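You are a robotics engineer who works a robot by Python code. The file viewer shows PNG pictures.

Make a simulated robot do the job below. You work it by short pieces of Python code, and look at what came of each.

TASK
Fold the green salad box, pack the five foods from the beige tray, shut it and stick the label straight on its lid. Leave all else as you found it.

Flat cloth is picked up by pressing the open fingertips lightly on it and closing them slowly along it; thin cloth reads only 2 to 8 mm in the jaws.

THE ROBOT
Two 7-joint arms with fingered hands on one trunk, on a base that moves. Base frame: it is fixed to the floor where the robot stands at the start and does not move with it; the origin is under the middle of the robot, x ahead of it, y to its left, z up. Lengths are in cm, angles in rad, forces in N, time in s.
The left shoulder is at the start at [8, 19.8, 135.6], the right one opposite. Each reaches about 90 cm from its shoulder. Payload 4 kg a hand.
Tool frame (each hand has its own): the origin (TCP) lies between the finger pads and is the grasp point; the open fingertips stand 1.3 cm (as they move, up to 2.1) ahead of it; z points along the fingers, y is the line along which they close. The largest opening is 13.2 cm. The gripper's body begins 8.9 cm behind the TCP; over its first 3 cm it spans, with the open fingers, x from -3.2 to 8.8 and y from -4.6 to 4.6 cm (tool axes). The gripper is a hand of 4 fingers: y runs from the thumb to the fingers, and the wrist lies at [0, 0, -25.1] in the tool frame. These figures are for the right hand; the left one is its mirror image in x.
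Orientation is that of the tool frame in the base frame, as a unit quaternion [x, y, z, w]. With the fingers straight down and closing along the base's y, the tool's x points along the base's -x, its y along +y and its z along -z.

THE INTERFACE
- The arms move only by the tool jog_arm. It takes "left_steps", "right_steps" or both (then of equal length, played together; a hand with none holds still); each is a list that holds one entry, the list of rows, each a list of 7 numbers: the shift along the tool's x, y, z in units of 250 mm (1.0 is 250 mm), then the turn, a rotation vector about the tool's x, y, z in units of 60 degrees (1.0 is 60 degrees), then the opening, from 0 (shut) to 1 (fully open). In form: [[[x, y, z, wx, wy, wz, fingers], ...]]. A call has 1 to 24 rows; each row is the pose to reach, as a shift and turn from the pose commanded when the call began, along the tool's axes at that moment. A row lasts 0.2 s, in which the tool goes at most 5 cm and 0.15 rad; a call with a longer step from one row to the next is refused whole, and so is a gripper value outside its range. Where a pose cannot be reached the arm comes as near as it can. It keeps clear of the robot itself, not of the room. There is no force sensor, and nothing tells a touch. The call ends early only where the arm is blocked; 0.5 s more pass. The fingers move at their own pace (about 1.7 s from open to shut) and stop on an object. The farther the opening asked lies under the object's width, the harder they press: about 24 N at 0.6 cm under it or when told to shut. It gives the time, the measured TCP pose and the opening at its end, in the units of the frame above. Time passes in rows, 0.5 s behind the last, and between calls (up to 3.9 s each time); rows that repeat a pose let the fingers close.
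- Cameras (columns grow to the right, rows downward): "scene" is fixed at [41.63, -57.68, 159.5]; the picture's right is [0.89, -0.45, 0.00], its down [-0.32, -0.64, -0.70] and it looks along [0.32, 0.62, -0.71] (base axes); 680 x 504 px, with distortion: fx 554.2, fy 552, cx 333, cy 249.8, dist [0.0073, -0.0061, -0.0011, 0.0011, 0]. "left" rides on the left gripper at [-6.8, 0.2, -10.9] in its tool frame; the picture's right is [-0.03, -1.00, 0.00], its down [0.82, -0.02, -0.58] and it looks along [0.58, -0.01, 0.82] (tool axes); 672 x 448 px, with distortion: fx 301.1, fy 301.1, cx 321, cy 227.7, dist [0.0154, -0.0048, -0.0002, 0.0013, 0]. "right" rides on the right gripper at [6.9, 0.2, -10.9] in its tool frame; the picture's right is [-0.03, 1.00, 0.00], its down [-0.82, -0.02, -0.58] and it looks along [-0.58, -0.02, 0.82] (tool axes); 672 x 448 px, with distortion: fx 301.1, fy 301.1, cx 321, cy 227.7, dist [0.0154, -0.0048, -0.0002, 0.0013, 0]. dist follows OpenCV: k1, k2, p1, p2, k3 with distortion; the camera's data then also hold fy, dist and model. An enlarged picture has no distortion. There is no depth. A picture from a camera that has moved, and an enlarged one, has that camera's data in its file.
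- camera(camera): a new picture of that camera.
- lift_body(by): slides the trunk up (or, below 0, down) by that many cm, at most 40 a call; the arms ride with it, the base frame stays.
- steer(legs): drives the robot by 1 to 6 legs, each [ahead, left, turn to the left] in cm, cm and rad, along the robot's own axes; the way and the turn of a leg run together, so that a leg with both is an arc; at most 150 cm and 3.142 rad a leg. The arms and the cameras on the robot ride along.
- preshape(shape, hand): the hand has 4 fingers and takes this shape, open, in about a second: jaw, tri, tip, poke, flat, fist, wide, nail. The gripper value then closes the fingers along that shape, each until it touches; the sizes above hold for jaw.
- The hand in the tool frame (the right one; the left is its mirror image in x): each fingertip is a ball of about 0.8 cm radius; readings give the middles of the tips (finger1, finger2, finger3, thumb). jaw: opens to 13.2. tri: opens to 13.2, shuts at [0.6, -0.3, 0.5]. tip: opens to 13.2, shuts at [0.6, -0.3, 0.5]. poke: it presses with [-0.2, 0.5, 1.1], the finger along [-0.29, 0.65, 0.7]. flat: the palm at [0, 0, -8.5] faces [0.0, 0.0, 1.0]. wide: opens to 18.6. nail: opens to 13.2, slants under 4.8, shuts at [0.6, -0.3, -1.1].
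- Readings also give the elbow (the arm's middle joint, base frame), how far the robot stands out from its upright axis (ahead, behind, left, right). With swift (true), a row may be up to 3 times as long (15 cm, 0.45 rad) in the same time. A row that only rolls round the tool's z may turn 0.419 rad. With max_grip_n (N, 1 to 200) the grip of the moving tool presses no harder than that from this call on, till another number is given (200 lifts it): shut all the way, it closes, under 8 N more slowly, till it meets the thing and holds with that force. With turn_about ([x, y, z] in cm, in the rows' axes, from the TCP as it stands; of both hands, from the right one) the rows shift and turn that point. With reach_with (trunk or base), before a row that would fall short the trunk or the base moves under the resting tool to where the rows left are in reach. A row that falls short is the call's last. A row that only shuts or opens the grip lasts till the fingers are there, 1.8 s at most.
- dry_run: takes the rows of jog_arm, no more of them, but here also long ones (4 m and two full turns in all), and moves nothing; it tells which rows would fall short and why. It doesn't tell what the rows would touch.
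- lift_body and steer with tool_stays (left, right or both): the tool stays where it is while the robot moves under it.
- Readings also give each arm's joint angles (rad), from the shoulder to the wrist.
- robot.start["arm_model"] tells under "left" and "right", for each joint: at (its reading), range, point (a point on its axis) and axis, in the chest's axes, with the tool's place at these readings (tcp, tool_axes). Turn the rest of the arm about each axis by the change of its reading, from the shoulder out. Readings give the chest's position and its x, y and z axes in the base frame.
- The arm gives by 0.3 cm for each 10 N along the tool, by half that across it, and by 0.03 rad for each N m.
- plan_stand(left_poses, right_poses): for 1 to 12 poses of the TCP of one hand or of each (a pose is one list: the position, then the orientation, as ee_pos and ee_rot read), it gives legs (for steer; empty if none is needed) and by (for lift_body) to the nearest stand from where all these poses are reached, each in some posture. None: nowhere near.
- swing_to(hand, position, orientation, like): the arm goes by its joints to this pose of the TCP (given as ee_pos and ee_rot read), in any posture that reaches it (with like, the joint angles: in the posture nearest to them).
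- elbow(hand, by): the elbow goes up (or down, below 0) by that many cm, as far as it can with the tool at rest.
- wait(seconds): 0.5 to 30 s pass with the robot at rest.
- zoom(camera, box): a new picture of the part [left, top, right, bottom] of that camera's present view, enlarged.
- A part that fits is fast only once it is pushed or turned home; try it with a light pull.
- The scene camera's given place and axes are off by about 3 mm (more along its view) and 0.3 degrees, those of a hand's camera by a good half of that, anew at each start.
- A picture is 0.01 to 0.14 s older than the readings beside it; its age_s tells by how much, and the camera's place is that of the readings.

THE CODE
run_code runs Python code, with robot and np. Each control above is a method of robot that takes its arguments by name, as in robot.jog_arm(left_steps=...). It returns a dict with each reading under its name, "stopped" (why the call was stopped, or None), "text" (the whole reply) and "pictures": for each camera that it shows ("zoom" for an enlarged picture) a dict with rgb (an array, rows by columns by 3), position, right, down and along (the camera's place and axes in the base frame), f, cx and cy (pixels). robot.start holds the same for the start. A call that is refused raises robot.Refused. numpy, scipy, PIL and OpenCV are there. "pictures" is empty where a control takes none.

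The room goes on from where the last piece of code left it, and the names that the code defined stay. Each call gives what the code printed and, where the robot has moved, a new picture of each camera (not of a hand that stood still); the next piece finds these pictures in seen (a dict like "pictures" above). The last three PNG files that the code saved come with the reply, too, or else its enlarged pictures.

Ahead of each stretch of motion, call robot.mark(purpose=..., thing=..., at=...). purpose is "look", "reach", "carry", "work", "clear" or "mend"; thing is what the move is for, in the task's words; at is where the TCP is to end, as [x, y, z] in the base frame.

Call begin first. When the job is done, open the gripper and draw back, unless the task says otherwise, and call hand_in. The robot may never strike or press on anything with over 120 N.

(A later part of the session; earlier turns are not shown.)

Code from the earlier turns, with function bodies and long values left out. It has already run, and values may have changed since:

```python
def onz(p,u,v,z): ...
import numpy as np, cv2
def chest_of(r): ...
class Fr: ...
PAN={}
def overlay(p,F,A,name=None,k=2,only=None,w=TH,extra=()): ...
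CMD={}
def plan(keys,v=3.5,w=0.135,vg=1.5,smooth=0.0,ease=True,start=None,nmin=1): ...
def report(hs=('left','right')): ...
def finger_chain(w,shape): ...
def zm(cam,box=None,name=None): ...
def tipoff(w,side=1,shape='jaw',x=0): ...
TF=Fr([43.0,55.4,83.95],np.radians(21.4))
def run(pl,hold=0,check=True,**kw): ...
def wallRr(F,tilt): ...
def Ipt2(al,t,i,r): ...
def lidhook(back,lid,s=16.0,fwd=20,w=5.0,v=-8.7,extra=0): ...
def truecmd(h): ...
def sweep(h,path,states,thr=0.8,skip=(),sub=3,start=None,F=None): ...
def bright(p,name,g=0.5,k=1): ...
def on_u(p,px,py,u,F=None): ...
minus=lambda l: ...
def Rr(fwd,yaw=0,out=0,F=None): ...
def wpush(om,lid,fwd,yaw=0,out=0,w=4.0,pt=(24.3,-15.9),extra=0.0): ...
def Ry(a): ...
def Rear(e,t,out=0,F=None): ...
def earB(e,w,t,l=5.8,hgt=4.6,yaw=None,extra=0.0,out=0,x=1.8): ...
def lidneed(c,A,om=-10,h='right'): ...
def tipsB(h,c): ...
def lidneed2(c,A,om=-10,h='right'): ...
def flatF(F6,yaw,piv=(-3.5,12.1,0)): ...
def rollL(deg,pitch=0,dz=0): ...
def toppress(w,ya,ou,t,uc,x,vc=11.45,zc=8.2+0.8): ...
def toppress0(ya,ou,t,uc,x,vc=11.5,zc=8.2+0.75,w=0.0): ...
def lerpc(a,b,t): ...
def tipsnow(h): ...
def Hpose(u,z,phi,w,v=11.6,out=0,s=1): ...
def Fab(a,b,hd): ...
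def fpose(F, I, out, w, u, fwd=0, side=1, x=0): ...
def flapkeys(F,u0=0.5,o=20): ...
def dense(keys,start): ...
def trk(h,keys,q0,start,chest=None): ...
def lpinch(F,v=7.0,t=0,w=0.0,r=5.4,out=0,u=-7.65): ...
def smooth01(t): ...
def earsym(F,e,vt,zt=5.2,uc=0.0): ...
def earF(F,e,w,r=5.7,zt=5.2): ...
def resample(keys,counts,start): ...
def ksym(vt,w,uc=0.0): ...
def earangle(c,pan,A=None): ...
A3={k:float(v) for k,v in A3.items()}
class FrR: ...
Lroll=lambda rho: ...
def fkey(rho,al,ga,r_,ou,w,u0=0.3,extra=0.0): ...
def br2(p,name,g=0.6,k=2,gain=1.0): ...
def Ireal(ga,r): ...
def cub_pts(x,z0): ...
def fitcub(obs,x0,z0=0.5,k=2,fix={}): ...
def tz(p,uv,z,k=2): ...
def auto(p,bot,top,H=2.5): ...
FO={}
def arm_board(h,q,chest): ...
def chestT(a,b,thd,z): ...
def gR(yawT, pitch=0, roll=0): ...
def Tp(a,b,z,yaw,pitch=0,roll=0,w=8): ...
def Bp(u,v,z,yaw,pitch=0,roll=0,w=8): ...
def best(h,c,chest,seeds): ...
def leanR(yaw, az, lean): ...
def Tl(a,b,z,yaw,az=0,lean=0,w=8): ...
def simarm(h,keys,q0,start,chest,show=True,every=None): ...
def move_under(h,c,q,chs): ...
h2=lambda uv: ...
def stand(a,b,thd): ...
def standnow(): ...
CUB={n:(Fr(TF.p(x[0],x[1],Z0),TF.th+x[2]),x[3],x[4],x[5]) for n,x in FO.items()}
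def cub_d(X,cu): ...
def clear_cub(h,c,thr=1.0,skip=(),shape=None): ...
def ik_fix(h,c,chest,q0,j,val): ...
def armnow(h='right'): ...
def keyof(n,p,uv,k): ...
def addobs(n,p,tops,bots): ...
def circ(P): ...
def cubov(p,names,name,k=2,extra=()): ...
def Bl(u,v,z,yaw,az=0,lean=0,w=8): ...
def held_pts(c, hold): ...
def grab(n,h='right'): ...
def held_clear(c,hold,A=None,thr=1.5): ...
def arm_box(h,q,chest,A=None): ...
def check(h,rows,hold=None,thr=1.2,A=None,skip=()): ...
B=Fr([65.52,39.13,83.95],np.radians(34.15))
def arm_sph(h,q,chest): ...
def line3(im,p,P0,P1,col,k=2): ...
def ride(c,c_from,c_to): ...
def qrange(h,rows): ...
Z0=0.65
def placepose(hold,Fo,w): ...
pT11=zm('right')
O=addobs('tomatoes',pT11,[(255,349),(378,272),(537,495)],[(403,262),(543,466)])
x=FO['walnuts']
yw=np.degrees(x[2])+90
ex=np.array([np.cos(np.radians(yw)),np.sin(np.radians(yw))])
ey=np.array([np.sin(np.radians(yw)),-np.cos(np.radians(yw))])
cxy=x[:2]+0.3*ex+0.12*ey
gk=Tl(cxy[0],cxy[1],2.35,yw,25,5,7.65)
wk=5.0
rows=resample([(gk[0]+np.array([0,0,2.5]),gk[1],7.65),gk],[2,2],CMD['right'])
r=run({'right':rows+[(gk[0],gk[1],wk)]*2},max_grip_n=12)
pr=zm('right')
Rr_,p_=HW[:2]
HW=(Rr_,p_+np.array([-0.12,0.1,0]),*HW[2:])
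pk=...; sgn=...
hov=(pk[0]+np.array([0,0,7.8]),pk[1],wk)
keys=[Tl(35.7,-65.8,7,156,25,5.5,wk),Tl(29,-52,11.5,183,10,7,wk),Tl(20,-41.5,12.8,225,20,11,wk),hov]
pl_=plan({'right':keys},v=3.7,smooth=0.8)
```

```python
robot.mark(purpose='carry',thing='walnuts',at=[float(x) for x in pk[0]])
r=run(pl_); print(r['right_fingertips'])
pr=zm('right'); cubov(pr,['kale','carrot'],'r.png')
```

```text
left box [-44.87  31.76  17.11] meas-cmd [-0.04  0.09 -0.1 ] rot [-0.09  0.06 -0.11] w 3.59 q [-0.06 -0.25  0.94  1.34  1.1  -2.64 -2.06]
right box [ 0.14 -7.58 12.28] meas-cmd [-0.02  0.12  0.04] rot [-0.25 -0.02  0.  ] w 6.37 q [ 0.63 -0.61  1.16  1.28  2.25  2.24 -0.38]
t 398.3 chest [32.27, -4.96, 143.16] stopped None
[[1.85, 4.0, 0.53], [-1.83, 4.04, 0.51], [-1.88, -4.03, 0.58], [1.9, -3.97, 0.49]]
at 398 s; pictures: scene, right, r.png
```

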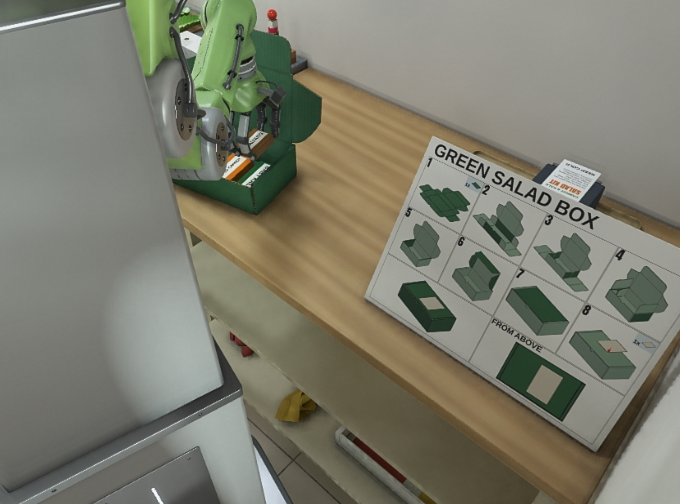

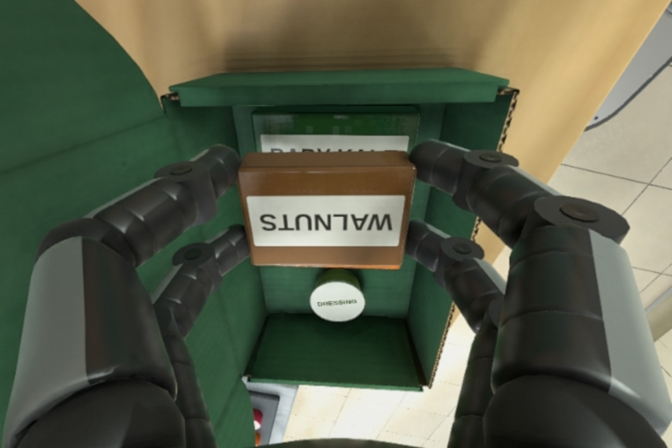

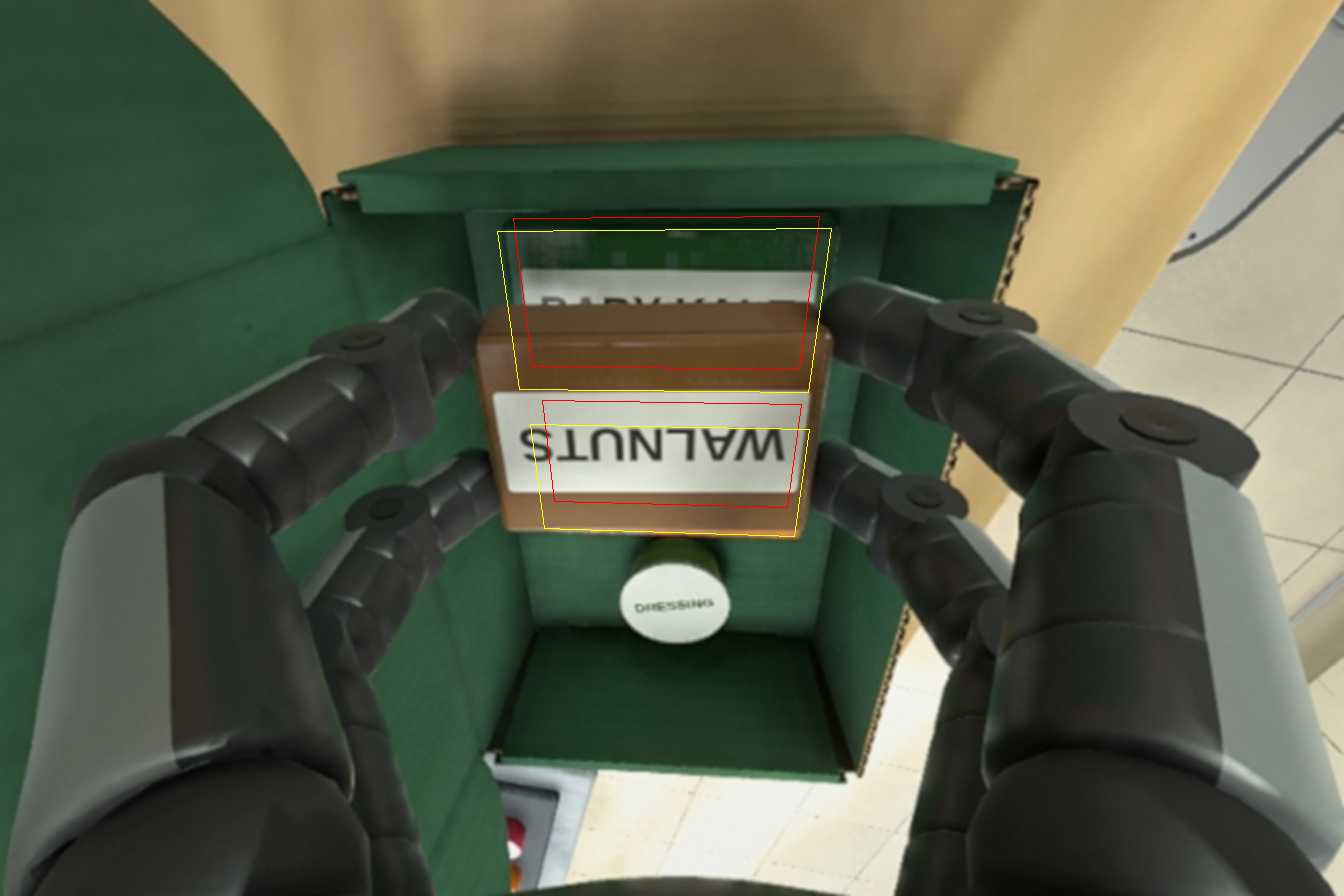

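```python
Fo=Fr(B.p(0.1,-7.05,2.62),B.th+sgn); pk=placepose(HW,Fo,wk); po=(pk[0],pk[1],7.8)
rows=resample([(pk[0]+np.array([0,0,1.0]),pk[1],wk),pk],[2,2],CMD['right'])+[po]*2
r=run({'right':rows}); CUB['walnuts']=(Fo,6.9,4.8,1.85)
pr=zm('right'); cubov(pr,['kale','carrot','walnuts'],'r.png')
c=CMD['right']
keys=[(c[0]+np.array([0,0,7.3]),c[1],7.8),Tl(20,-41.5,12.5,235,20,11,7.5),Tl(29,-52,12,200,10,11,7),Tl(34.5,-65,11.5,186,0,16,6.5),Tl(35.25,-74.5,8.0,182,0,17,6.2)]
pl_=plan({'right':keys},v=4.0,smooth=0.8); print(len(pl_['right'])); q1=check('right',pl_['right'],thr=1.2,skip=('walnuts',)); qrange('right',pl_['right'])
simarm('right',[Tl(35.25,-74.7,5,182,0,14,6.2),Tl(35.35,-74.7,2.3,182,0,10,6.2)],q1,keys[-1],chest_of(r))
```

```text
left box [-44.88  31.75  17.11] meas-cmd [-0.05  0.07 -0.1 ] rot [-0.09  0.06 -0.11] w 3.59 q [-0.06 -0.25  0.94  1.34  1.1  -2.64 -2.06]
right box [ 0.05 -7.5   4.44] meas-cmd [-0.01  0.15  0.06] rot [ 0.12  0.03 -0.24] w 7.74 q [ 0.62 -0.5   0.92  1.24  2.41  1.98 -0.21]
t 400.5 chest [32.26, -5.0, 143.16] stopped None
20
0 [ 16.8 -30.8   6.3] [ 0.62 -0.53  0.96  1.26  2.38  2.04 -0.24]  box {'topR': (0.96, 'mid+'), 'inR': (0.95, 'mid+')}
1 [ 16.9 -31.1   9.6] [ 0.63 -0.57  1.06  1.29  2.31  2.16 -0.33]  box {'topR': (1.02, 'tip+'), 'inR': (1.02, 'tip+')}
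4 [ 18.1 -35.2  12. ] [ 0.77 -0.56  1.16  1.22  2.18  2.39 -0.28] 
8 [ 20.7 -42.1  12.4] [ 1.03 -0.45  1.2   1.03  2.06  2.6  -0.17] 
12 [ 28.2 -51.4  12. ] [ 1.3  -0.12  0.98  0.91  2.07  2.56  0.13] 
16 [ 34.2 -65.2  11.1] [1.57 0.45 0.55 0.59 2.17 2.37 0.29] 
19 [ 35.2 -74.5   8. ] [ 1.72  1.06 -0.11  0.33  2.42  1.88  0.53] 
q min [ 0.62 -0.58 -0.11  0.33  2.06  1.88 -0.34] max [1.72 1.06 1.2  1.29 2.42 2.6  0.53]
   [ 35.2 -74.7   5. ] D 64.8 [ 1.73  1.09 -0.21  0.33  2.51  1.72  0.6 ] err 0.06 0.004 arm-board min (5.7, 'fore') end 5.7 hand (4.3, 'cam')
   [ 35.4 -74.7   2.3] D 64.7 [ 1.74  1.02 -0.2   0.38  2.58  1.62  0.63] err 0.00 0.000 arm-board min (3.2, 'fore') end 3.2 hand (3.2, 'cam')
at 401 s; pictures: scene, right, r.png
```

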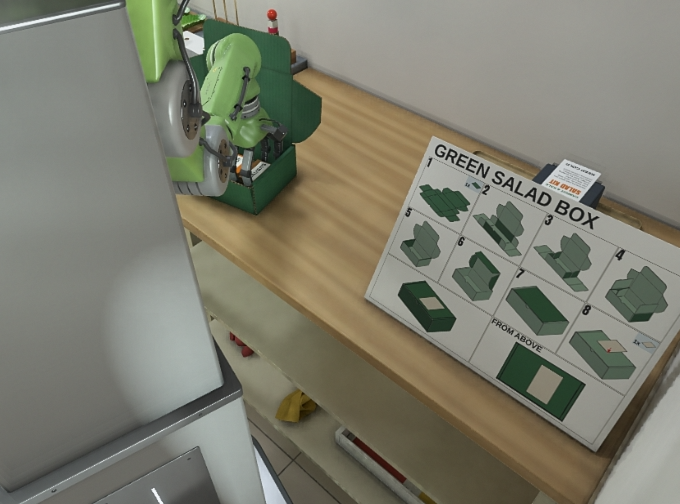

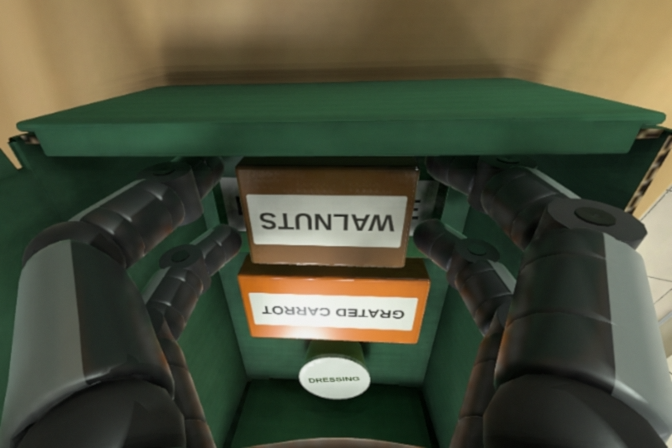

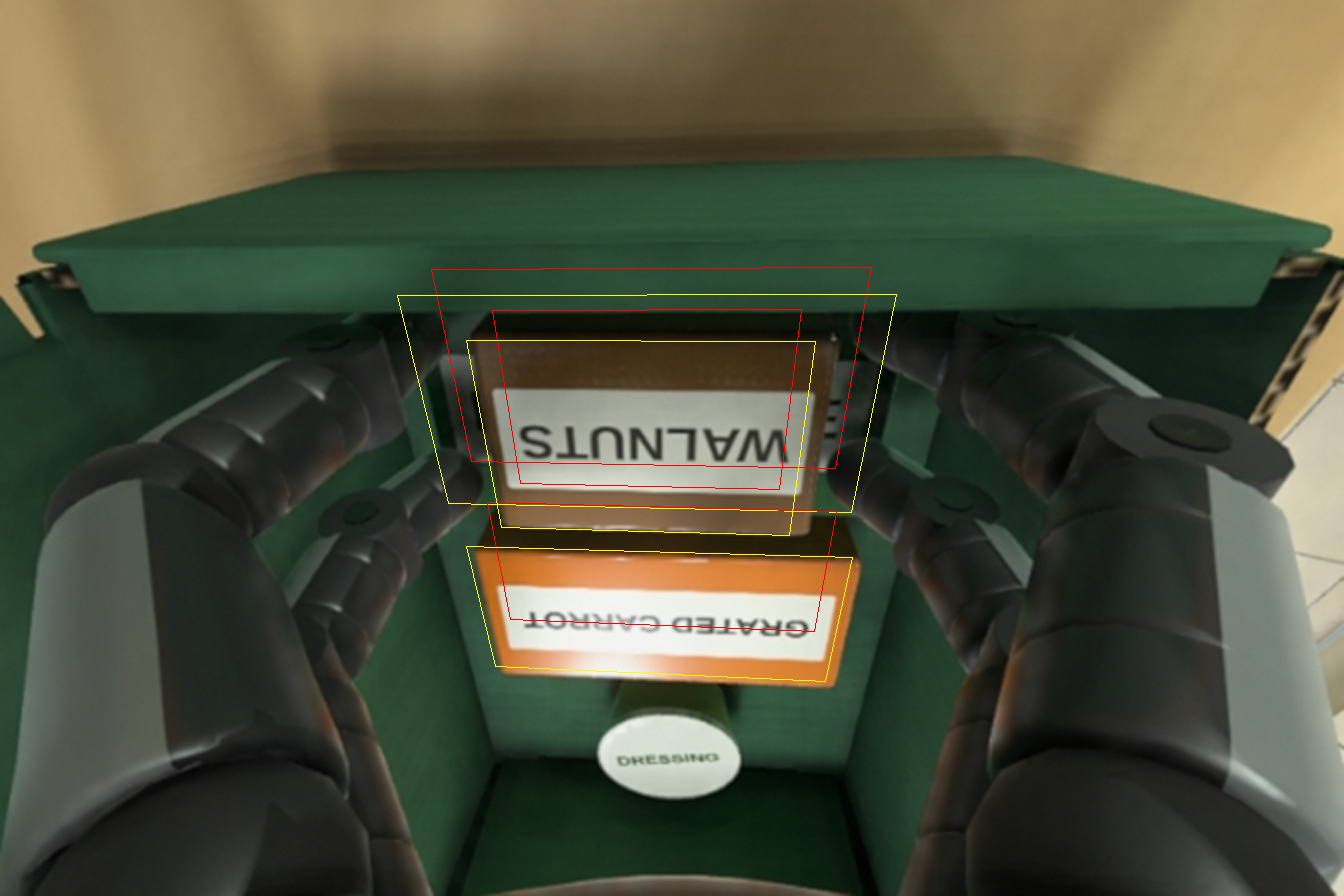

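```python
keys[-1]=Tl(35.25,-74.5,8.0,182,0,15.5,6.2); keys[-2]=Tl(34.5,-65,11.5,186,0,15,6.5)
pl_=plan({'right':keys},v=4.0,smooth=0.8); check('right',pl_['right'][12:],thr=1.2) if False else None
robot.mark(purpose='reach',thing='dried tomatoes',at=[float(x) for x in TF.p(35.3,-74.7,2.3)])
r=run(pl_); standnow(); armnow()
pT12=zm('right'); cubov(pT12,['tomatoes','disp'],'r.png')
q1=np.array(r['right_joint angles'])
simarm('right',[Tl(35.3,-74.7,5,182,0,12.8,6.2),Tl(35.35,-74.7,2.35,182,0,9.6,6.2)],q1,CMD['right'],chest_of(r))
```

```text
left box [-44.69  31.66  17.31] meas-cmd [ 0.13 -0.02  0.1 ] rot [-0.03  0.16 -0.11] w 3.59 q [-0.06 -0.24  0.92  1.35  1.1  -2.64 -2.06]
right box [  8.38 -54.25   7.93] meas-cmd [-0.05  0.09 -0.07] rot [-0.16 -0.04  0.15] w 6.36 q [1.72 0.87 0.1  0.41 2.38 1.98 0.46]
t 405.7 chest [32.39, -4.95, 143.27] stopped None
stand [-31.84 -52.21] 74.2 chest z 143.27 R shoulder [-10.7 -50.2  59.3] L shoulder [-48.8 -39.3  59.4]
arm-board (5.3, 'elb') fk-meas [ 0.04 -0.05  0.05] elbow [ 15.2 -61.9  41.7] [ 15.3 -62.2  41.8] D 63.9
   [ 35.3 -74.7   5. ] D 64.3 [ 1.73  0.93 -0.05  0.42  2.48  1.81  0.54] err 0.00 0.000 arm-board min (4.1, 'elb') end 4.1 hand (4.1, 'cam')
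   [ 35.4 -74.7   2.3] D 64.4 [ 1.74  0.92 -0.11  0.44  2.56  1.68  0.59] err 0.00 0.000 arm-board min (2.3, 'fore') end 2.3 hand (3.1, 'cam')
at 406 s; pictures: scene, right, r.png
```

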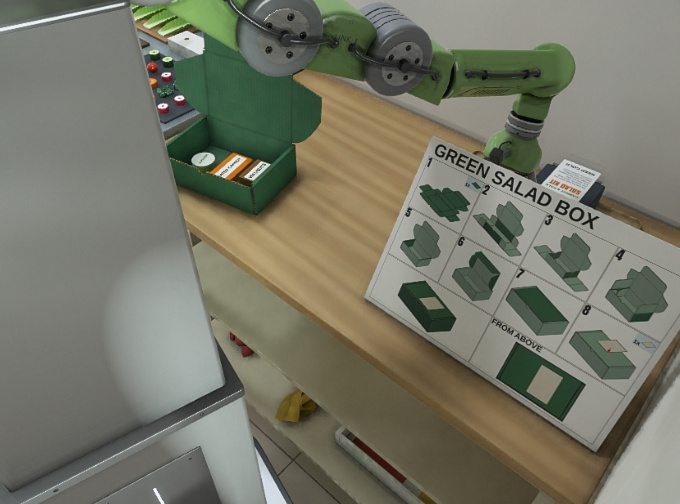

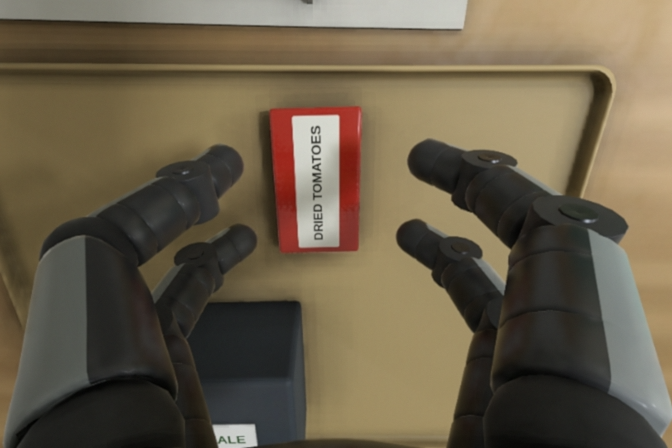

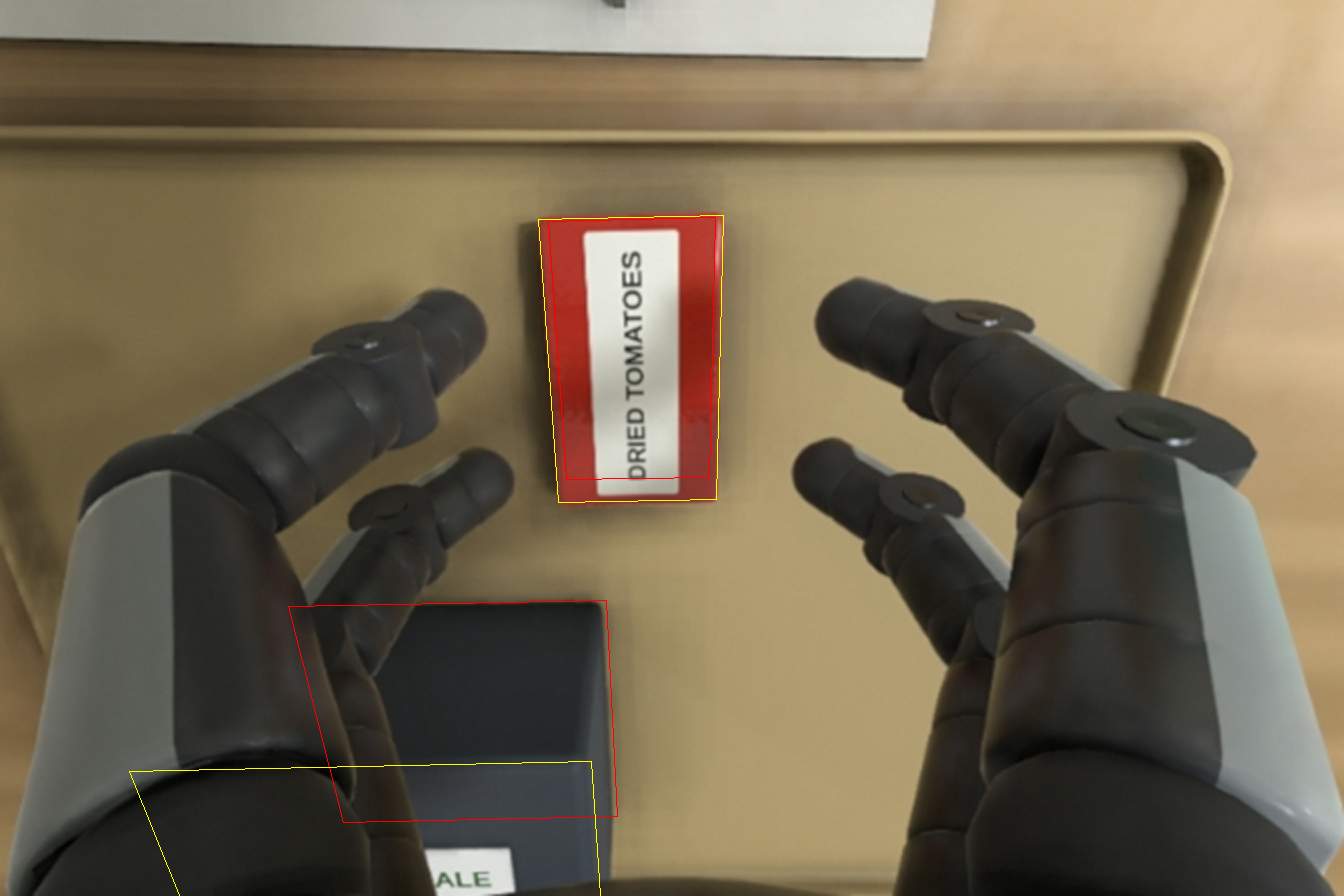

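```python
gk=Tl(35.55,-74.7,2.35,182,0,9.3,6.2); wk=3.2
rows=resample([Tl(35.4,-74.7,5,182,0,12.6,6.2),gk],[2,2],CMD['right'])
check('right',rows,thr=0.3)
r=run({'right':rows+[(gk[0],gk[1],wk)]*2},max_grip_n=12); armnow(); print(r['right_fingertips'])
pr=zm('right'); cubov(pr,['tomatoes'],'r.png')
HM=grab('tomatoes')
for sgn in (0,np.pi):
    Fo=Fr(B.p(-0.7,0.25,2.62),B.th+sgn); pk=placepose(HM,Fo,wk)
    if (B.R.T@pk[1])[0,0]<0: break
print(B.inv(pk[0]),np.round(B.R.T@pk[1],2)); hov=(pk[0]+np.array([0,0,7.5])+B.R@np.array([-0.5,0,0]),pk[1],wk)
keys=[Tl(35.3,-74.6,7.0,182,0,13.8,wk),Tl(34.5,-65,11.5,183,0,14,wk),Tl(29,-52,12.3,186,10,10,wk),Tl(19.5,-41,12.8,190,20,9,wk),hov]
pl_=plan({'right':keys},v=3.7,smooth=0.8); print(len(pl_['right'])); check('right',pl_['right']+resample([pk,(pk[0],pk[1],5.9)],[3,1],hov),HM,thr=1.2); qrange('right',pl_['right'])
```

```text
0 [ 35.3 -74.6   6.5] [1.73 0.9  0.03 0.41 2.43 1.89 0.51] 
2 [ 35.5 -74.7   3.7] [ 1.74  0.92 -0.06  0.42  2.52  1.74  0.57]  arm-board (3.3, 'fore')
3 [ 35.6 -74.7   2.3] [ 1.74  0.93 -0.1   0.42  2.57  1.66  0.6 ]  arm-board (2.5, 'fore')
left box [-44.71  31.67  17.31] meas-cmd [ 0.12 -0.01  0.1 ] rot [-0.03  0.16 -0.11] w 3.59 q [-0.06 -0.25  0.94  1.34  1.12 -2.66 -2.04]
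right box [  8.61 -54.71   2.43] meas-cmd [-0.07 -0.11  0.08] rot [-0.07  0.29 -0.23] w 4.52 q [ 1.75  0.9  -0.05  0.42  2.56  1.69  0.59]
t 408.2 chest [32.37, -4.96, 142.82] stopped None
arm-board (2.2, 'fore') fk-meas [ 0.05 -0.05 -0.03] elbow [ 14.3 -62.4  39.9] [ 14.5 -62.6  39.9] D 64.4
[[1.78, 3.02, 0.47], [-1.85, 2.99, 0.52], [-1.85, -2.97, 0.48], [1.91, -2.96, 0.51]]
[-0.44  0.11  4.4 ] [[-0.99  0.   -0.17]
 [ 0.    1.    0.  ]
 [ 0.17  0.   -0.99]]
18
0 [ 35.4 -74.4   4. ] [1.73 0.84 0.03 0.46 2.49 1.82 0.54]  arm-board (2.7, 'fore')
1 [ 35.2 -73.1   6.9] [1.71 0.76 0.17 0.5  2.37 2.02 0.45]  arm-board (3.6, 'elb')
4 [ 33.8 -63.9  11.3] [1.55 0.35 0.6  0.72 2.13 2.45 0.29] 
8 [ 27.7 -50.8  12.3] [ 1.28 -0.13  0.92  1.04  2.    2.65  0.34] 
12 [ 19.1 -39.1  12.7] [ 0.94 -0.42  1.02  1.28  1.93  2.78  0.53] 
16 [ 14.6 -25.2  12. ] [ 0.57 -0.19  0.77  1.31  2.    2.8   0.88] 
20 [ 14.6 -23.4   4.4] [0.54 0.03 0.33 1.38 2.32 2.41 1.21]  cub {'kale': (1.11, 'tip-'), 'carrot': (0.2, 'tip-'), 'walnuts': (0.59, 'mid-')} held {'carrot': 0.02}
21 [ 14.6 -23.4   4.4] [0.54 0.03 0.33 1.38 2.32 2.41 1.21]  cub {'kale': (0.23, 'tip-'), 'tub': (0.28, 'tip+'), 'carrot': (0.55, 'tip+'), 'walnuts': (-0.26, 'dist-')} held {'carrot': 0.02}
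q min [ 0.53 -0.42  0.03  0.46  1.93  1.82  0.28] max [1.73 0.84 1.03 1.31 2.49 2.81 0.93]
at 408 s; pictures: scene, right, r.png
```

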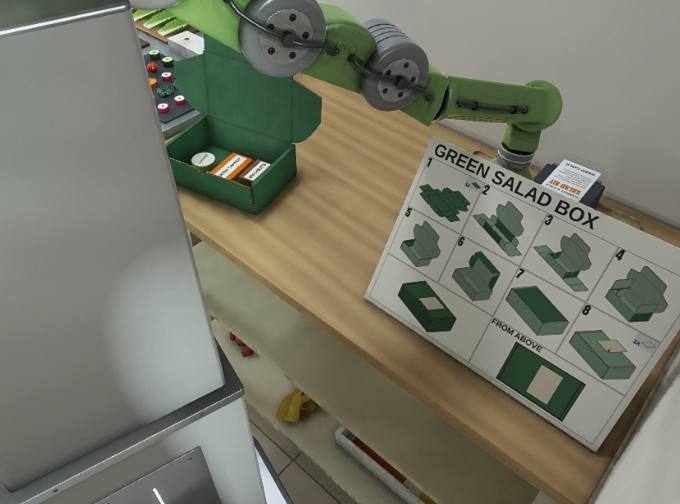

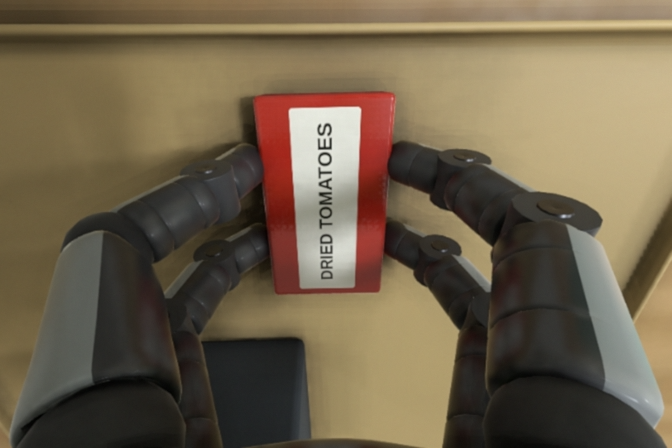

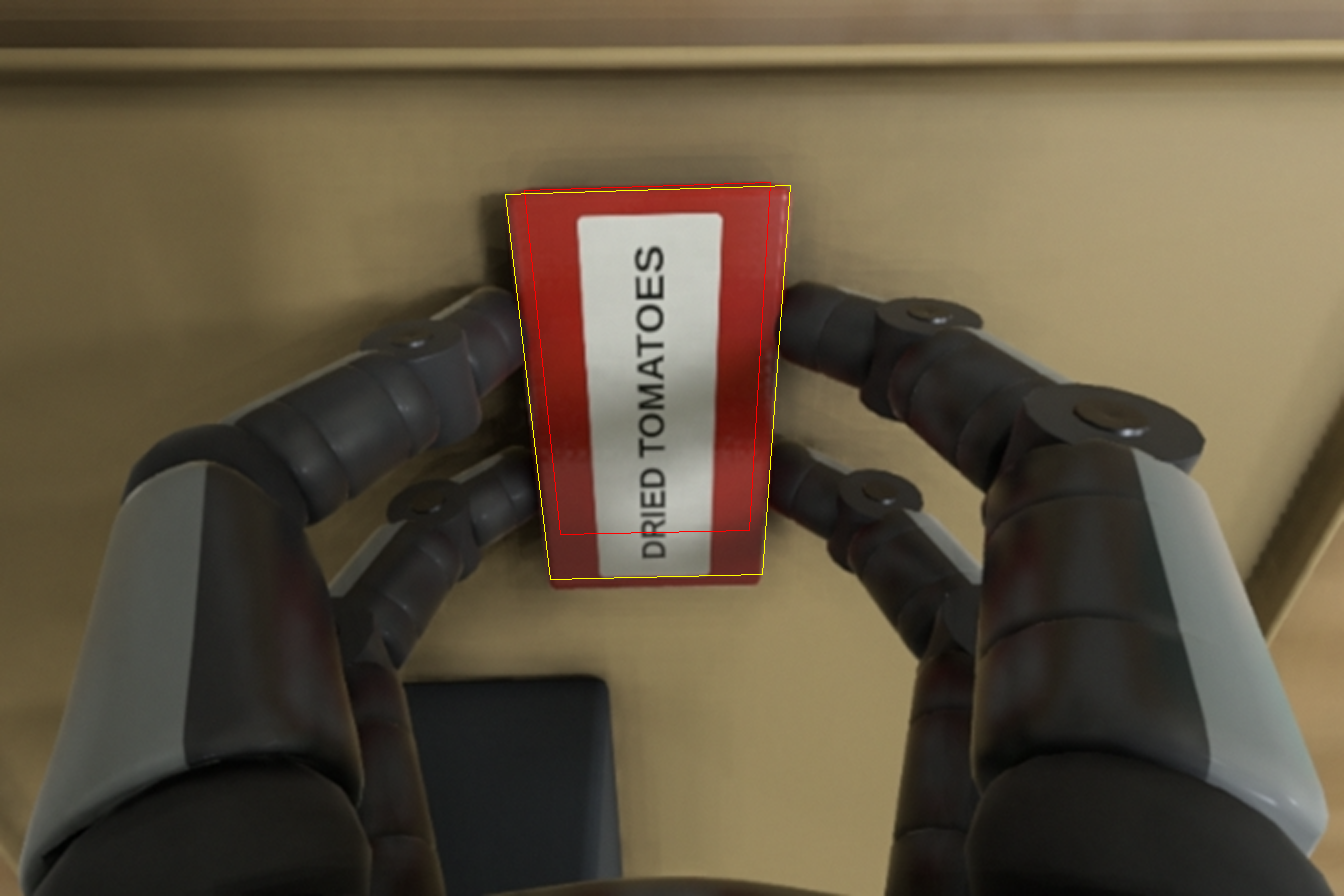

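```python
print(type(pl_), {k:len(v) for k,v in pl_.items()} if isinstance(pl_,dict) else len(pl_))
print(pk[0], hov[0])
robot.mark(purpose="carry",thing="dried tomatoes",at=[float(x) for x in pk[0]])
r=run(pl_)
report()
p=zm('scene',None,'s1')
p2=zm('right',None,'r1')
```

```text
<class 'dict'> {'right': 18}
[65.1  38.97 88.35] [64.68 38.69 95.85]
left box [-44.71  31.67  17.18] meas-cmd [ 0.12 -0.01 -0.03] rot [-0.19  0.13 -0.11] w 3.59 q [-0.06 -0.23  0.9   1.38  1.12 -2.67 -2.03]
right box [-0.91 -0.04 11.82] meas-cmd [ 0.03 -0.14 -0.08] rot [-0.    0.09  0.08] w 4.52 q [ 0.54 -0.15  0.75  1.29  2.06  2.73  0.96]
t 412.9 chest [32.21, -4.8, 143.28] stopped None
left box [-44.71  31.67  17.18] meas-cmd [ 0.12 -0.01 -0.03] rot [-0.19  0.13 -0.11] w 3.59 q [-0.06 -0.23  0.9   1.38  1.12 -2.67 -2.03]
right box [-0.91 -0.04 11.82] meas-cmd [ 0.03 -0.14 -0.08] rot [-0.    0.09  0.08] w 4.52 q [ 0.54 -0.15  0.75  1.29  2.06  2.73  0.96]
t 412.9 chest [32.21, -4.8, 143.28] stopped None
Traceback (most recent call last):
  File "code322", line 6, in <module>
    p=zm('scene',None,'s1')
  File "code23", line 14, in zm
    if name: sv(p,name)
             ~~^^^^^^^^
  File "code1", line 7, in sv
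    Image.fromarray(np.asarray(p['rgb']).astype('uint8')).save(name)
    ~~~~~~~~~~~~~~~~~~~~~~~~~~~~~~~~~~~~~~~~~~~~~~~~~~~~~~~~~~^^^^^^
ValueError: unknown file extension:
at 413 s; pictures: scene, right
```

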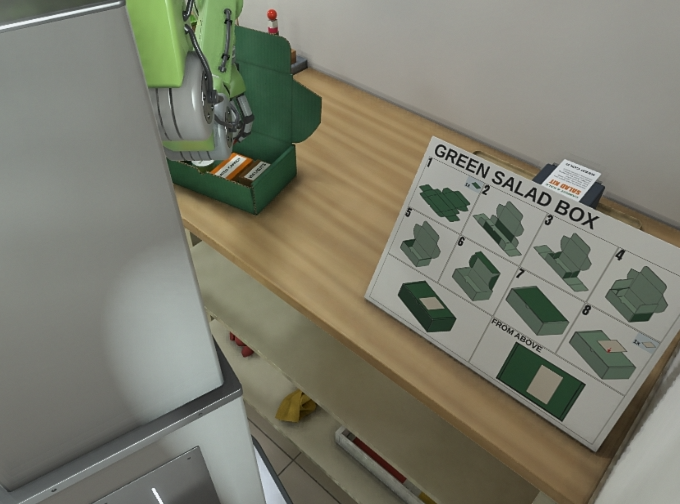

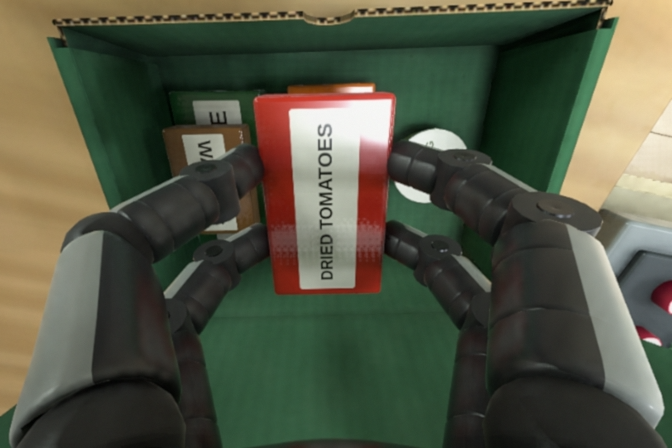

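```python
import inspect
p2=zm('right',None,'r1.png')
print(p2['rgb'].shape)
print(HM)
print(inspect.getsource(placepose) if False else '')
overlay(p2,Fr([B.o[0],B.o[1],84.35],B.th),A3,'ov.png')
print(B.inv(pk[0]), B.inv(hov[0]), pk[2], hov[2])
```

```text
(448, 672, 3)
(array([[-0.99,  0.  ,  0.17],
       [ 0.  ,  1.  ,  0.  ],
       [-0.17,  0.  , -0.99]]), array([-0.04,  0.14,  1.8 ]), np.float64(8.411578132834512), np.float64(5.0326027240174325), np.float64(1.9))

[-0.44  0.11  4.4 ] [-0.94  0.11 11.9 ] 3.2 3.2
at 413 s; pictures: r1.png, ov.png
```

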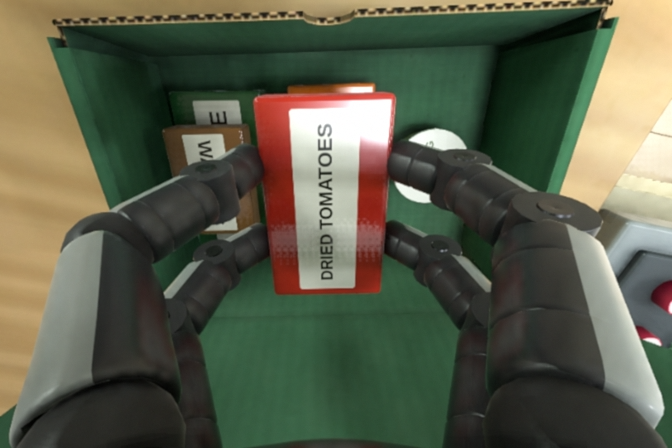

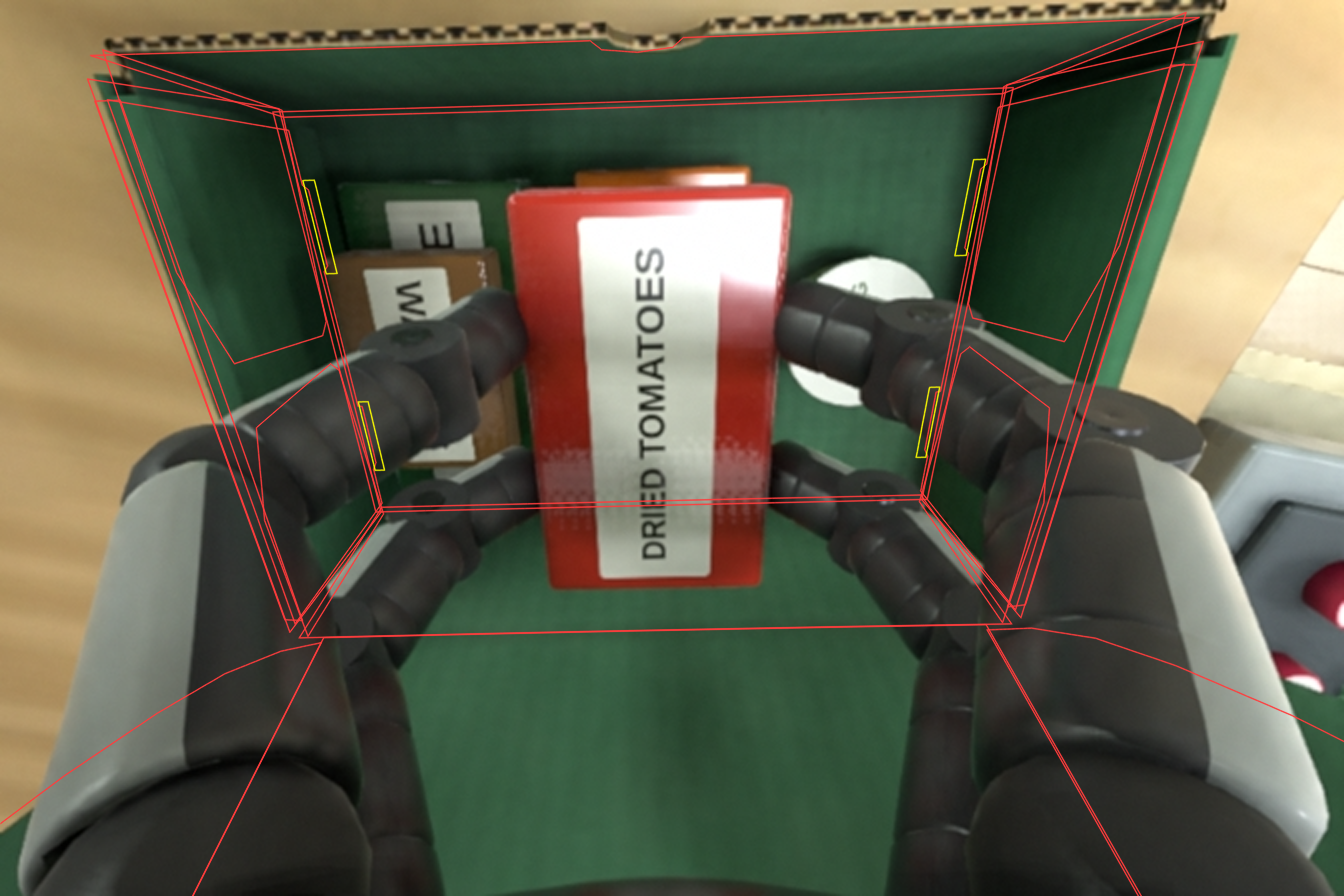

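```python
def bz(p,uv,z):
    return np.round(B.inv(onz(p,uv[0]/2,uv[1]/2,B.o[2]+z)),2)
for z in (3.0,3.5): print('carrot',z,bz(p2,(577,173),z),bz(p2,(750,168),z))
for z in (4.5,5.2): print('walnut',z,bz(p2,(497,250),z),bz(p2,(522,462),z),bz(p2,(330,253),z))
for z in (11.5,12.0,12.5): print('tom',z,bz(p2,(510,192),z),bz(p2,(792,187),z),bz(p2,(550,588),z),bz(p2,(762,585),z))
print({k:v for k,v in CUB.items()} if isinstance(CUB,dict) else CUB)
print(FO if 'FO' in globals() else None)
```

```text
carrot 3.0 [-5.59 -1.94  3.  ] [-5.58  3.38  3.  ]
carrot 3.5 [-5.6  -1.89  3.5 ] [-5.58  3.3   3.5 ]
walnut 4.5 [-3.58 -4.36  4.5 ] [ 3.56 -4.42  4.5 ] [-3.62 -9.41  4.5 ]
walnut 5.2 [-3.66 -4.2   5.2 ] [ 3.22 -4.26  5.2 ] [-3.7  -9.06  5.2 ]
tom 11.5 [-5.39 -2.36 11.5 ] [-5.33  2.8  11.5 ] [ 3.64 -2.47 11.5 ] [ 3.68  2.8  11.5 ]
tom 12.0 [-5.41 -2.26 12.  ] [-5.35  2.69 12.  ] [ 3.25 -2.36 12.  ] [ 3.29  2.69 12.  ]
tom 12.5 [-5.43 -2.16 12.5 ] [-5.37  2.58 12.5 ] [ 2.86 -2.26 12.5 ] [ 2.9   2.58 12.5 ]
{'disp': (<Fr object at 0x7f546c4eecf0>, np.float64(12.140665415282841), np.float64(11.09096193917468), np.float64(7.5)), 'rimF': (<Fr object at 0x7f546c4ec5f0>, 1.2, 38, 1.7), 'rimR': (<Fr object at 0x7f546c4ef650>, 30, 1.2, 1.7), 'rimL': (<Fr object at 0x7f546c4ef1d0>, 30, 1.2, 1.7), 'rimB': (<Fr object at 0x7f546c4ece30>, 1.2, 38, 1.7), 'wall': (<Fr object at 0x7f546c4eea50>, 10, 200, 100), 'kale': (<Fr object at 0x7f546c4eee70>, 11.0, 5.85, 2.15), 'tub': (<Fr object at 0x7f546c4edd30>, 5.2, 5.2, 2.5), 'carrot': (<Fr object at 0x7f546c4eda90>, 11.0, 5.35, 2.1), 'walnuts': (<Fr object at 0x7f546c508770>, 6.9, 4.8, 1.85)}
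{'walnuts': array([ 36.12, -66.45,   1.13,   7.07,   4.77,   1.85]), 'tomatoes': array([ 35.24, -74.69,   0.03,   8.41,   5.03,   1.9 ]), 'kale': array([ 38.88, -84.79,   1.56,  11.23,   5.94,   2.15]), 'carrot': array([ 48.22, -66.65,  -1.24,  11.16,   5.38,   2.1 ]), 'disp': array([ 50.26, -81.54,  -1.53,  12.14,  11.09,   7.5 ])}
at 413 s; pictures: none, as the robot has not moved
```

```python
dv=B.R[:,1]*0.4
pk2=(pk[0]+dv+np.array([0,0,0.08]),pk[1],pk[2])
rows=resample([pk2],[5],CMD['right'])
for c in rows: print(np.round(B.inv(c[0]),2),c[2])
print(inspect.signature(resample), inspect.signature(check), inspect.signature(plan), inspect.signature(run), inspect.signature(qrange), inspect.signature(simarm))
hv2=(hov[0]+dv*0.8,hov[1],5.5)
pl=plan({'right':[pk2]},v=10)
print([np.round(B.inv(c[0]),2) for c in pl['right']])
```

```text
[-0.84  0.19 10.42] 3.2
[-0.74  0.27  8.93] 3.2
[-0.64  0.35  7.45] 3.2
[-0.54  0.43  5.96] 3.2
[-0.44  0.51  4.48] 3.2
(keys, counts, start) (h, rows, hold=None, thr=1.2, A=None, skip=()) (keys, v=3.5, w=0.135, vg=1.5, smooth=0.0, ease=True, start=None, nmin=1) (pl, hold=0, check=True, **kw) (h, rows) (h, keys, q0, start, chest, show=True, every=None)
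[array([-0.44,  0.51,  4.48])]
at 413 s; pictures: none, as the robot has not moved
```

```python
st=CMD['right']
rows=[lerpc(st,pk2,t) for t in (0.22,0.52,0.78,0.93,1.0)]
op=(pk2[0],pk2[1],5.6)
rows+= [op,op,op]
robot.mark(purpose="carry",thing="dried tomatoes",at=[float(x) for x in pk2[0]])
r=run({'right':rows})
p2=zm('right',None,'r1.png')
```

```text
left box [-44.84  31.6   17.32] meas-cmd [-0.01 -0.07  0.11] rot [-0.06 -0.09 -0.12] w 3.59 q [-0.06 -0.24  0.9   1.38  1.13 -2.67 -2.03]
right box [-0.51  0.66  4.53] meas-cmd [-0.07  0.15  0.05] rot [ 0.09  0.06 -0.15] w 5.55 q [ 0.53 -0.02  0.46  1.28  2.36  2.35  1.26]
t 416.1 chest [32.25, -4.86, 143.35] stopped None
at 416 s; pictures: scene, right, r1.png
```

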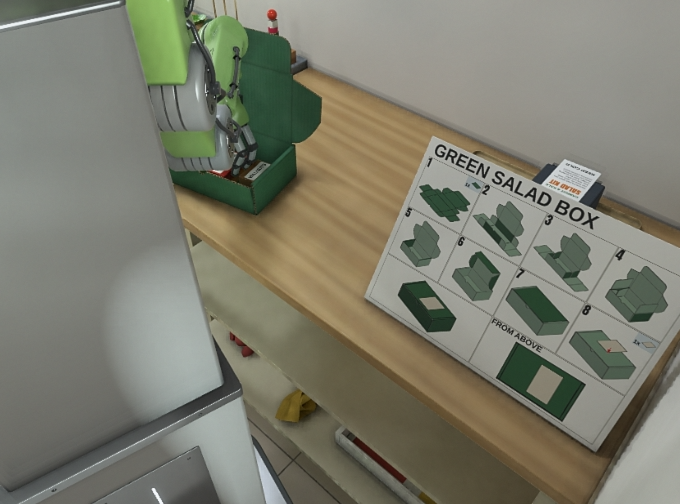

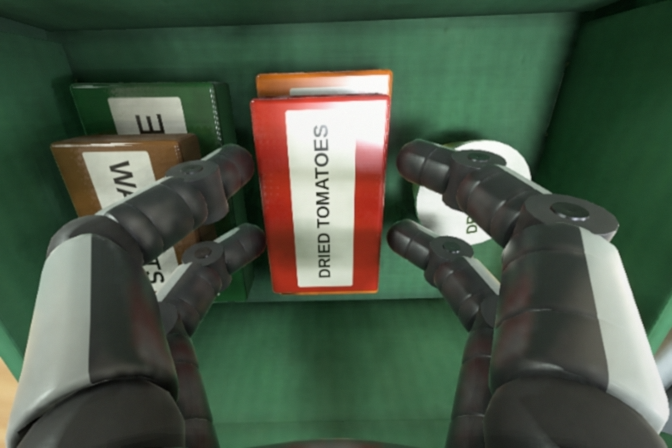

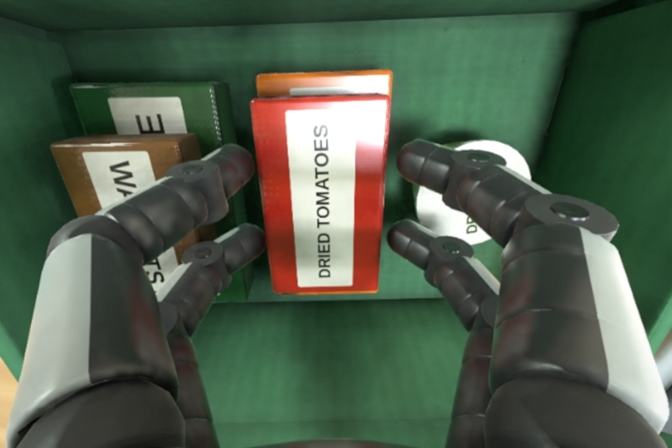

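```python
pa=zm('scene',[365,130,680,450],'sheet.png')
pb=zm('scene',[150,10,350,220],'box.png')
print(A3)
for k,v in PAN.items(): print(k,v)
```

```text
{'back': 84.8, 'lid': -5.428717183087453, 'wingL': 22.0, 'earBR': 90, 'earBL': 89.0, 'front': 84.6, 'earFL': 90.0, 'sideL': 90.0, 'topL': 82.0, 'inL': 98.0, 'wingR': 0.0, 'earFR': 90, 'sideR': 90, 'topR': 84, 'inR': 96}
base (None, None, None, [(-7.65, -12.07), (7.65, -12.07), (7.65, 12.07), (-7.65, 12.07)])
front ('base', (-7.65, 0), (-1, 0), [(-7.65, -11.83), (-7.65, 11.83), (-15.1, 11.83), (-15.1, 1.0), (-14.4, 0.8), (-14.1, 0), (-14.4, -0.8), (-15.1, -1.0), (-15.1, -11.83)])
back ('base', (7.65, 0), (1, 0), [(7.65, -11.83), (7.65, 11.83), (15.1, 11.83), (15.1, -11.83)])
lid ('back', (15.1, 0), (1, 0), [(15.1, -11.0), (15.1, 11.0), (30.05, 11.0), (30.05, -11.0)])
tuck ('lid', (30.05, 0), (1, 0), [(30.05, -10.5), (30.05, 10.5), (np.float64(34.9), np.float64(10.5)), (np.float64(35.66536686473018), np.float64(10.347759065022574)), (np.float64(36.31421356237309), np.float64(9.914213562373096)), (np.float64(36.74775906502257), np.float64(9.26536686473018)), (np.float64(36.9), np.float64(8.5)), (np.float64(36.9), np.float64(-8.5)), (np.float64(36.74775906502257), np.float64(-9.26536686473018)), (np.float64(36.31421356237309), np.float64(-9.914213562373096)), (np.float64(35.66536686473018), np.float64(-10.347759065022574)), (np.float64(34.9), np.float64(-10.5))])
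earFL ('front', (0, 11.83), (0, 1), [(-7.95, 11.83), (-7.95, 18.6), (-8.4, 19.05), (-13.4, 19.05), (-14.6, 16.5), (-14.9, 11.83)])
earBL ('back', (0, 11.83), (0, 1), [(7.95, 11.83), (7.95, 18.6), (8.4, 19.05), (13.4, 19.05), (14.6, 16.5), (14.9, 11.83)])
sideL ('base', (0, 12.07), (0, 1), [(-7.75, 12.07), (7.75, 12.07), (7.75, 19.7), (-7.75, 19.7)])
topL ('sideL', (0, 19.7), (0, 1), [(-7.35, 19.7), (7.35, 19.7), (7.35, 20.32), (-7.35, 20.32)])
inL ('topL', (0, 20.32), (0, 1), [(-7.35, 20.32), (7.35, 20.32), (7.1, 27.67), (5.45, 27.67), (5.3, 28.0), (2.75, 28.0), (2.6, 27.67), (-2.6, 27.67), (-2.75, 28.0), (-5.3, 28.0), (-5.45, 27.67), (-7.1, 27.67)])
wingL ('lid', (0, 11.0), (0, 1), [(15.3, 11.0), (15.6, 12.2), (16.4, 13.6), (17.7, 14.9), (19.5, 16.3), (21.6, 17.6), (27.1, 17.6), (29.3, 11.0)])
earFR ('front', (0, -11.83), (0, -1), [(-7.95, -11.83), (-7.95, -18.6), (-8.4, -19.05), (-13.4, -19.05), (-14.6, -16.5), (-14.9, -11.83)])
earBR ('back', (0, -11.83), (0, -1), [(7.95, -11.83), (7.95, -18.6), (8.4, -19.05), (13.4, -19.05), (14.6, -16.5), (14.9, -11.83)])
sideR ('base', (0, -12.07), (0, -1), [(-7.75, -12.07), (7.75, -12.07), (7.75, -19.7), (-7.75, -19.7)])
topR ('sideR', (0, -19.7), (0, -1), [(-7.35, -19.7), (7.35, -19.7), (7.35, -20.32), (-7.35, -20.32)])
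inR ('topR', (0, -20.32), (0, -1), [(-7.35, -20.32), (7.35, -20.32), (7.1, -27.67), (5.45, -27.67), (5.3, -28.0), (2.75, -28.0), (2.6, -27.67), (-2.6, -27.67), (-2.75, -28.0), (-5.3, -28.0), (-5.45, -27.67), (-7.1, -27.67)])
wingR ('lid', (0, -11.0), (0, -1), [(15.3, -11.0), (15.6, -12.2), (16.4, -13.6), (17.7, -14.9), (19.5, -16.3), (21.6, -17.6), (27.1, -17.6), (29.3, -11.0)])
at 416 s; pictures: sheet.png, box.png
```

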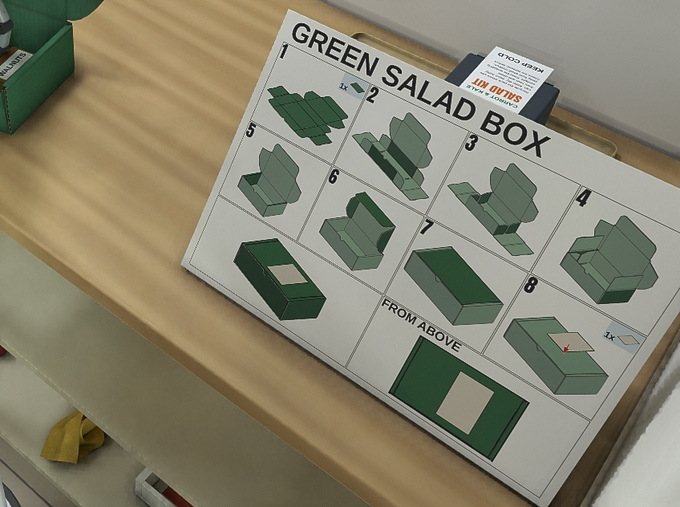

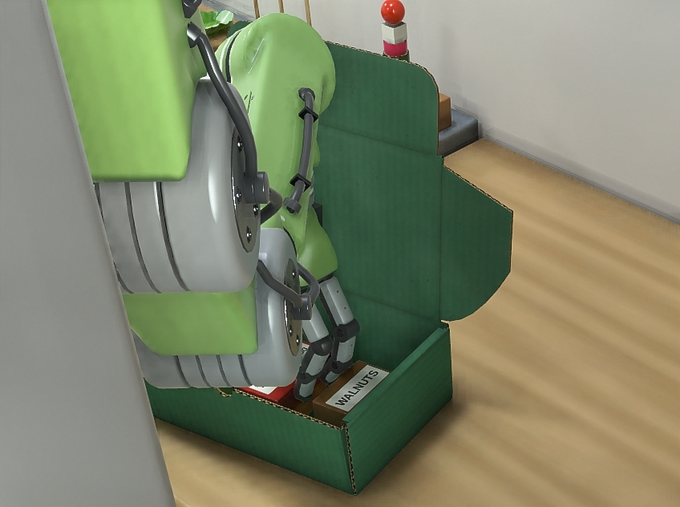

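```python
for w in (0,2,4,6,9,13):
    try: print(w, np.round(np.array(finger_chain(w)),2).tolist())
    except Exception as e: print('err',e); break
am=robot.start['arm_model']
print([ (j['range']) for j in (am['right']['joints'] if 'joints' in am['right'] else [])])
print(am['right'].keys() if isinstance(am['right'],dict) else type(am['right']))
```

```text
err finger_chain() missing 1 required positional argument: 'shape'
[]
dict_keys(['at', 'range', 'point', 'axis', 'slides', 'tcp', 'tool_axes'])
at 416 s; pictures: none, as the robot has not moved
```

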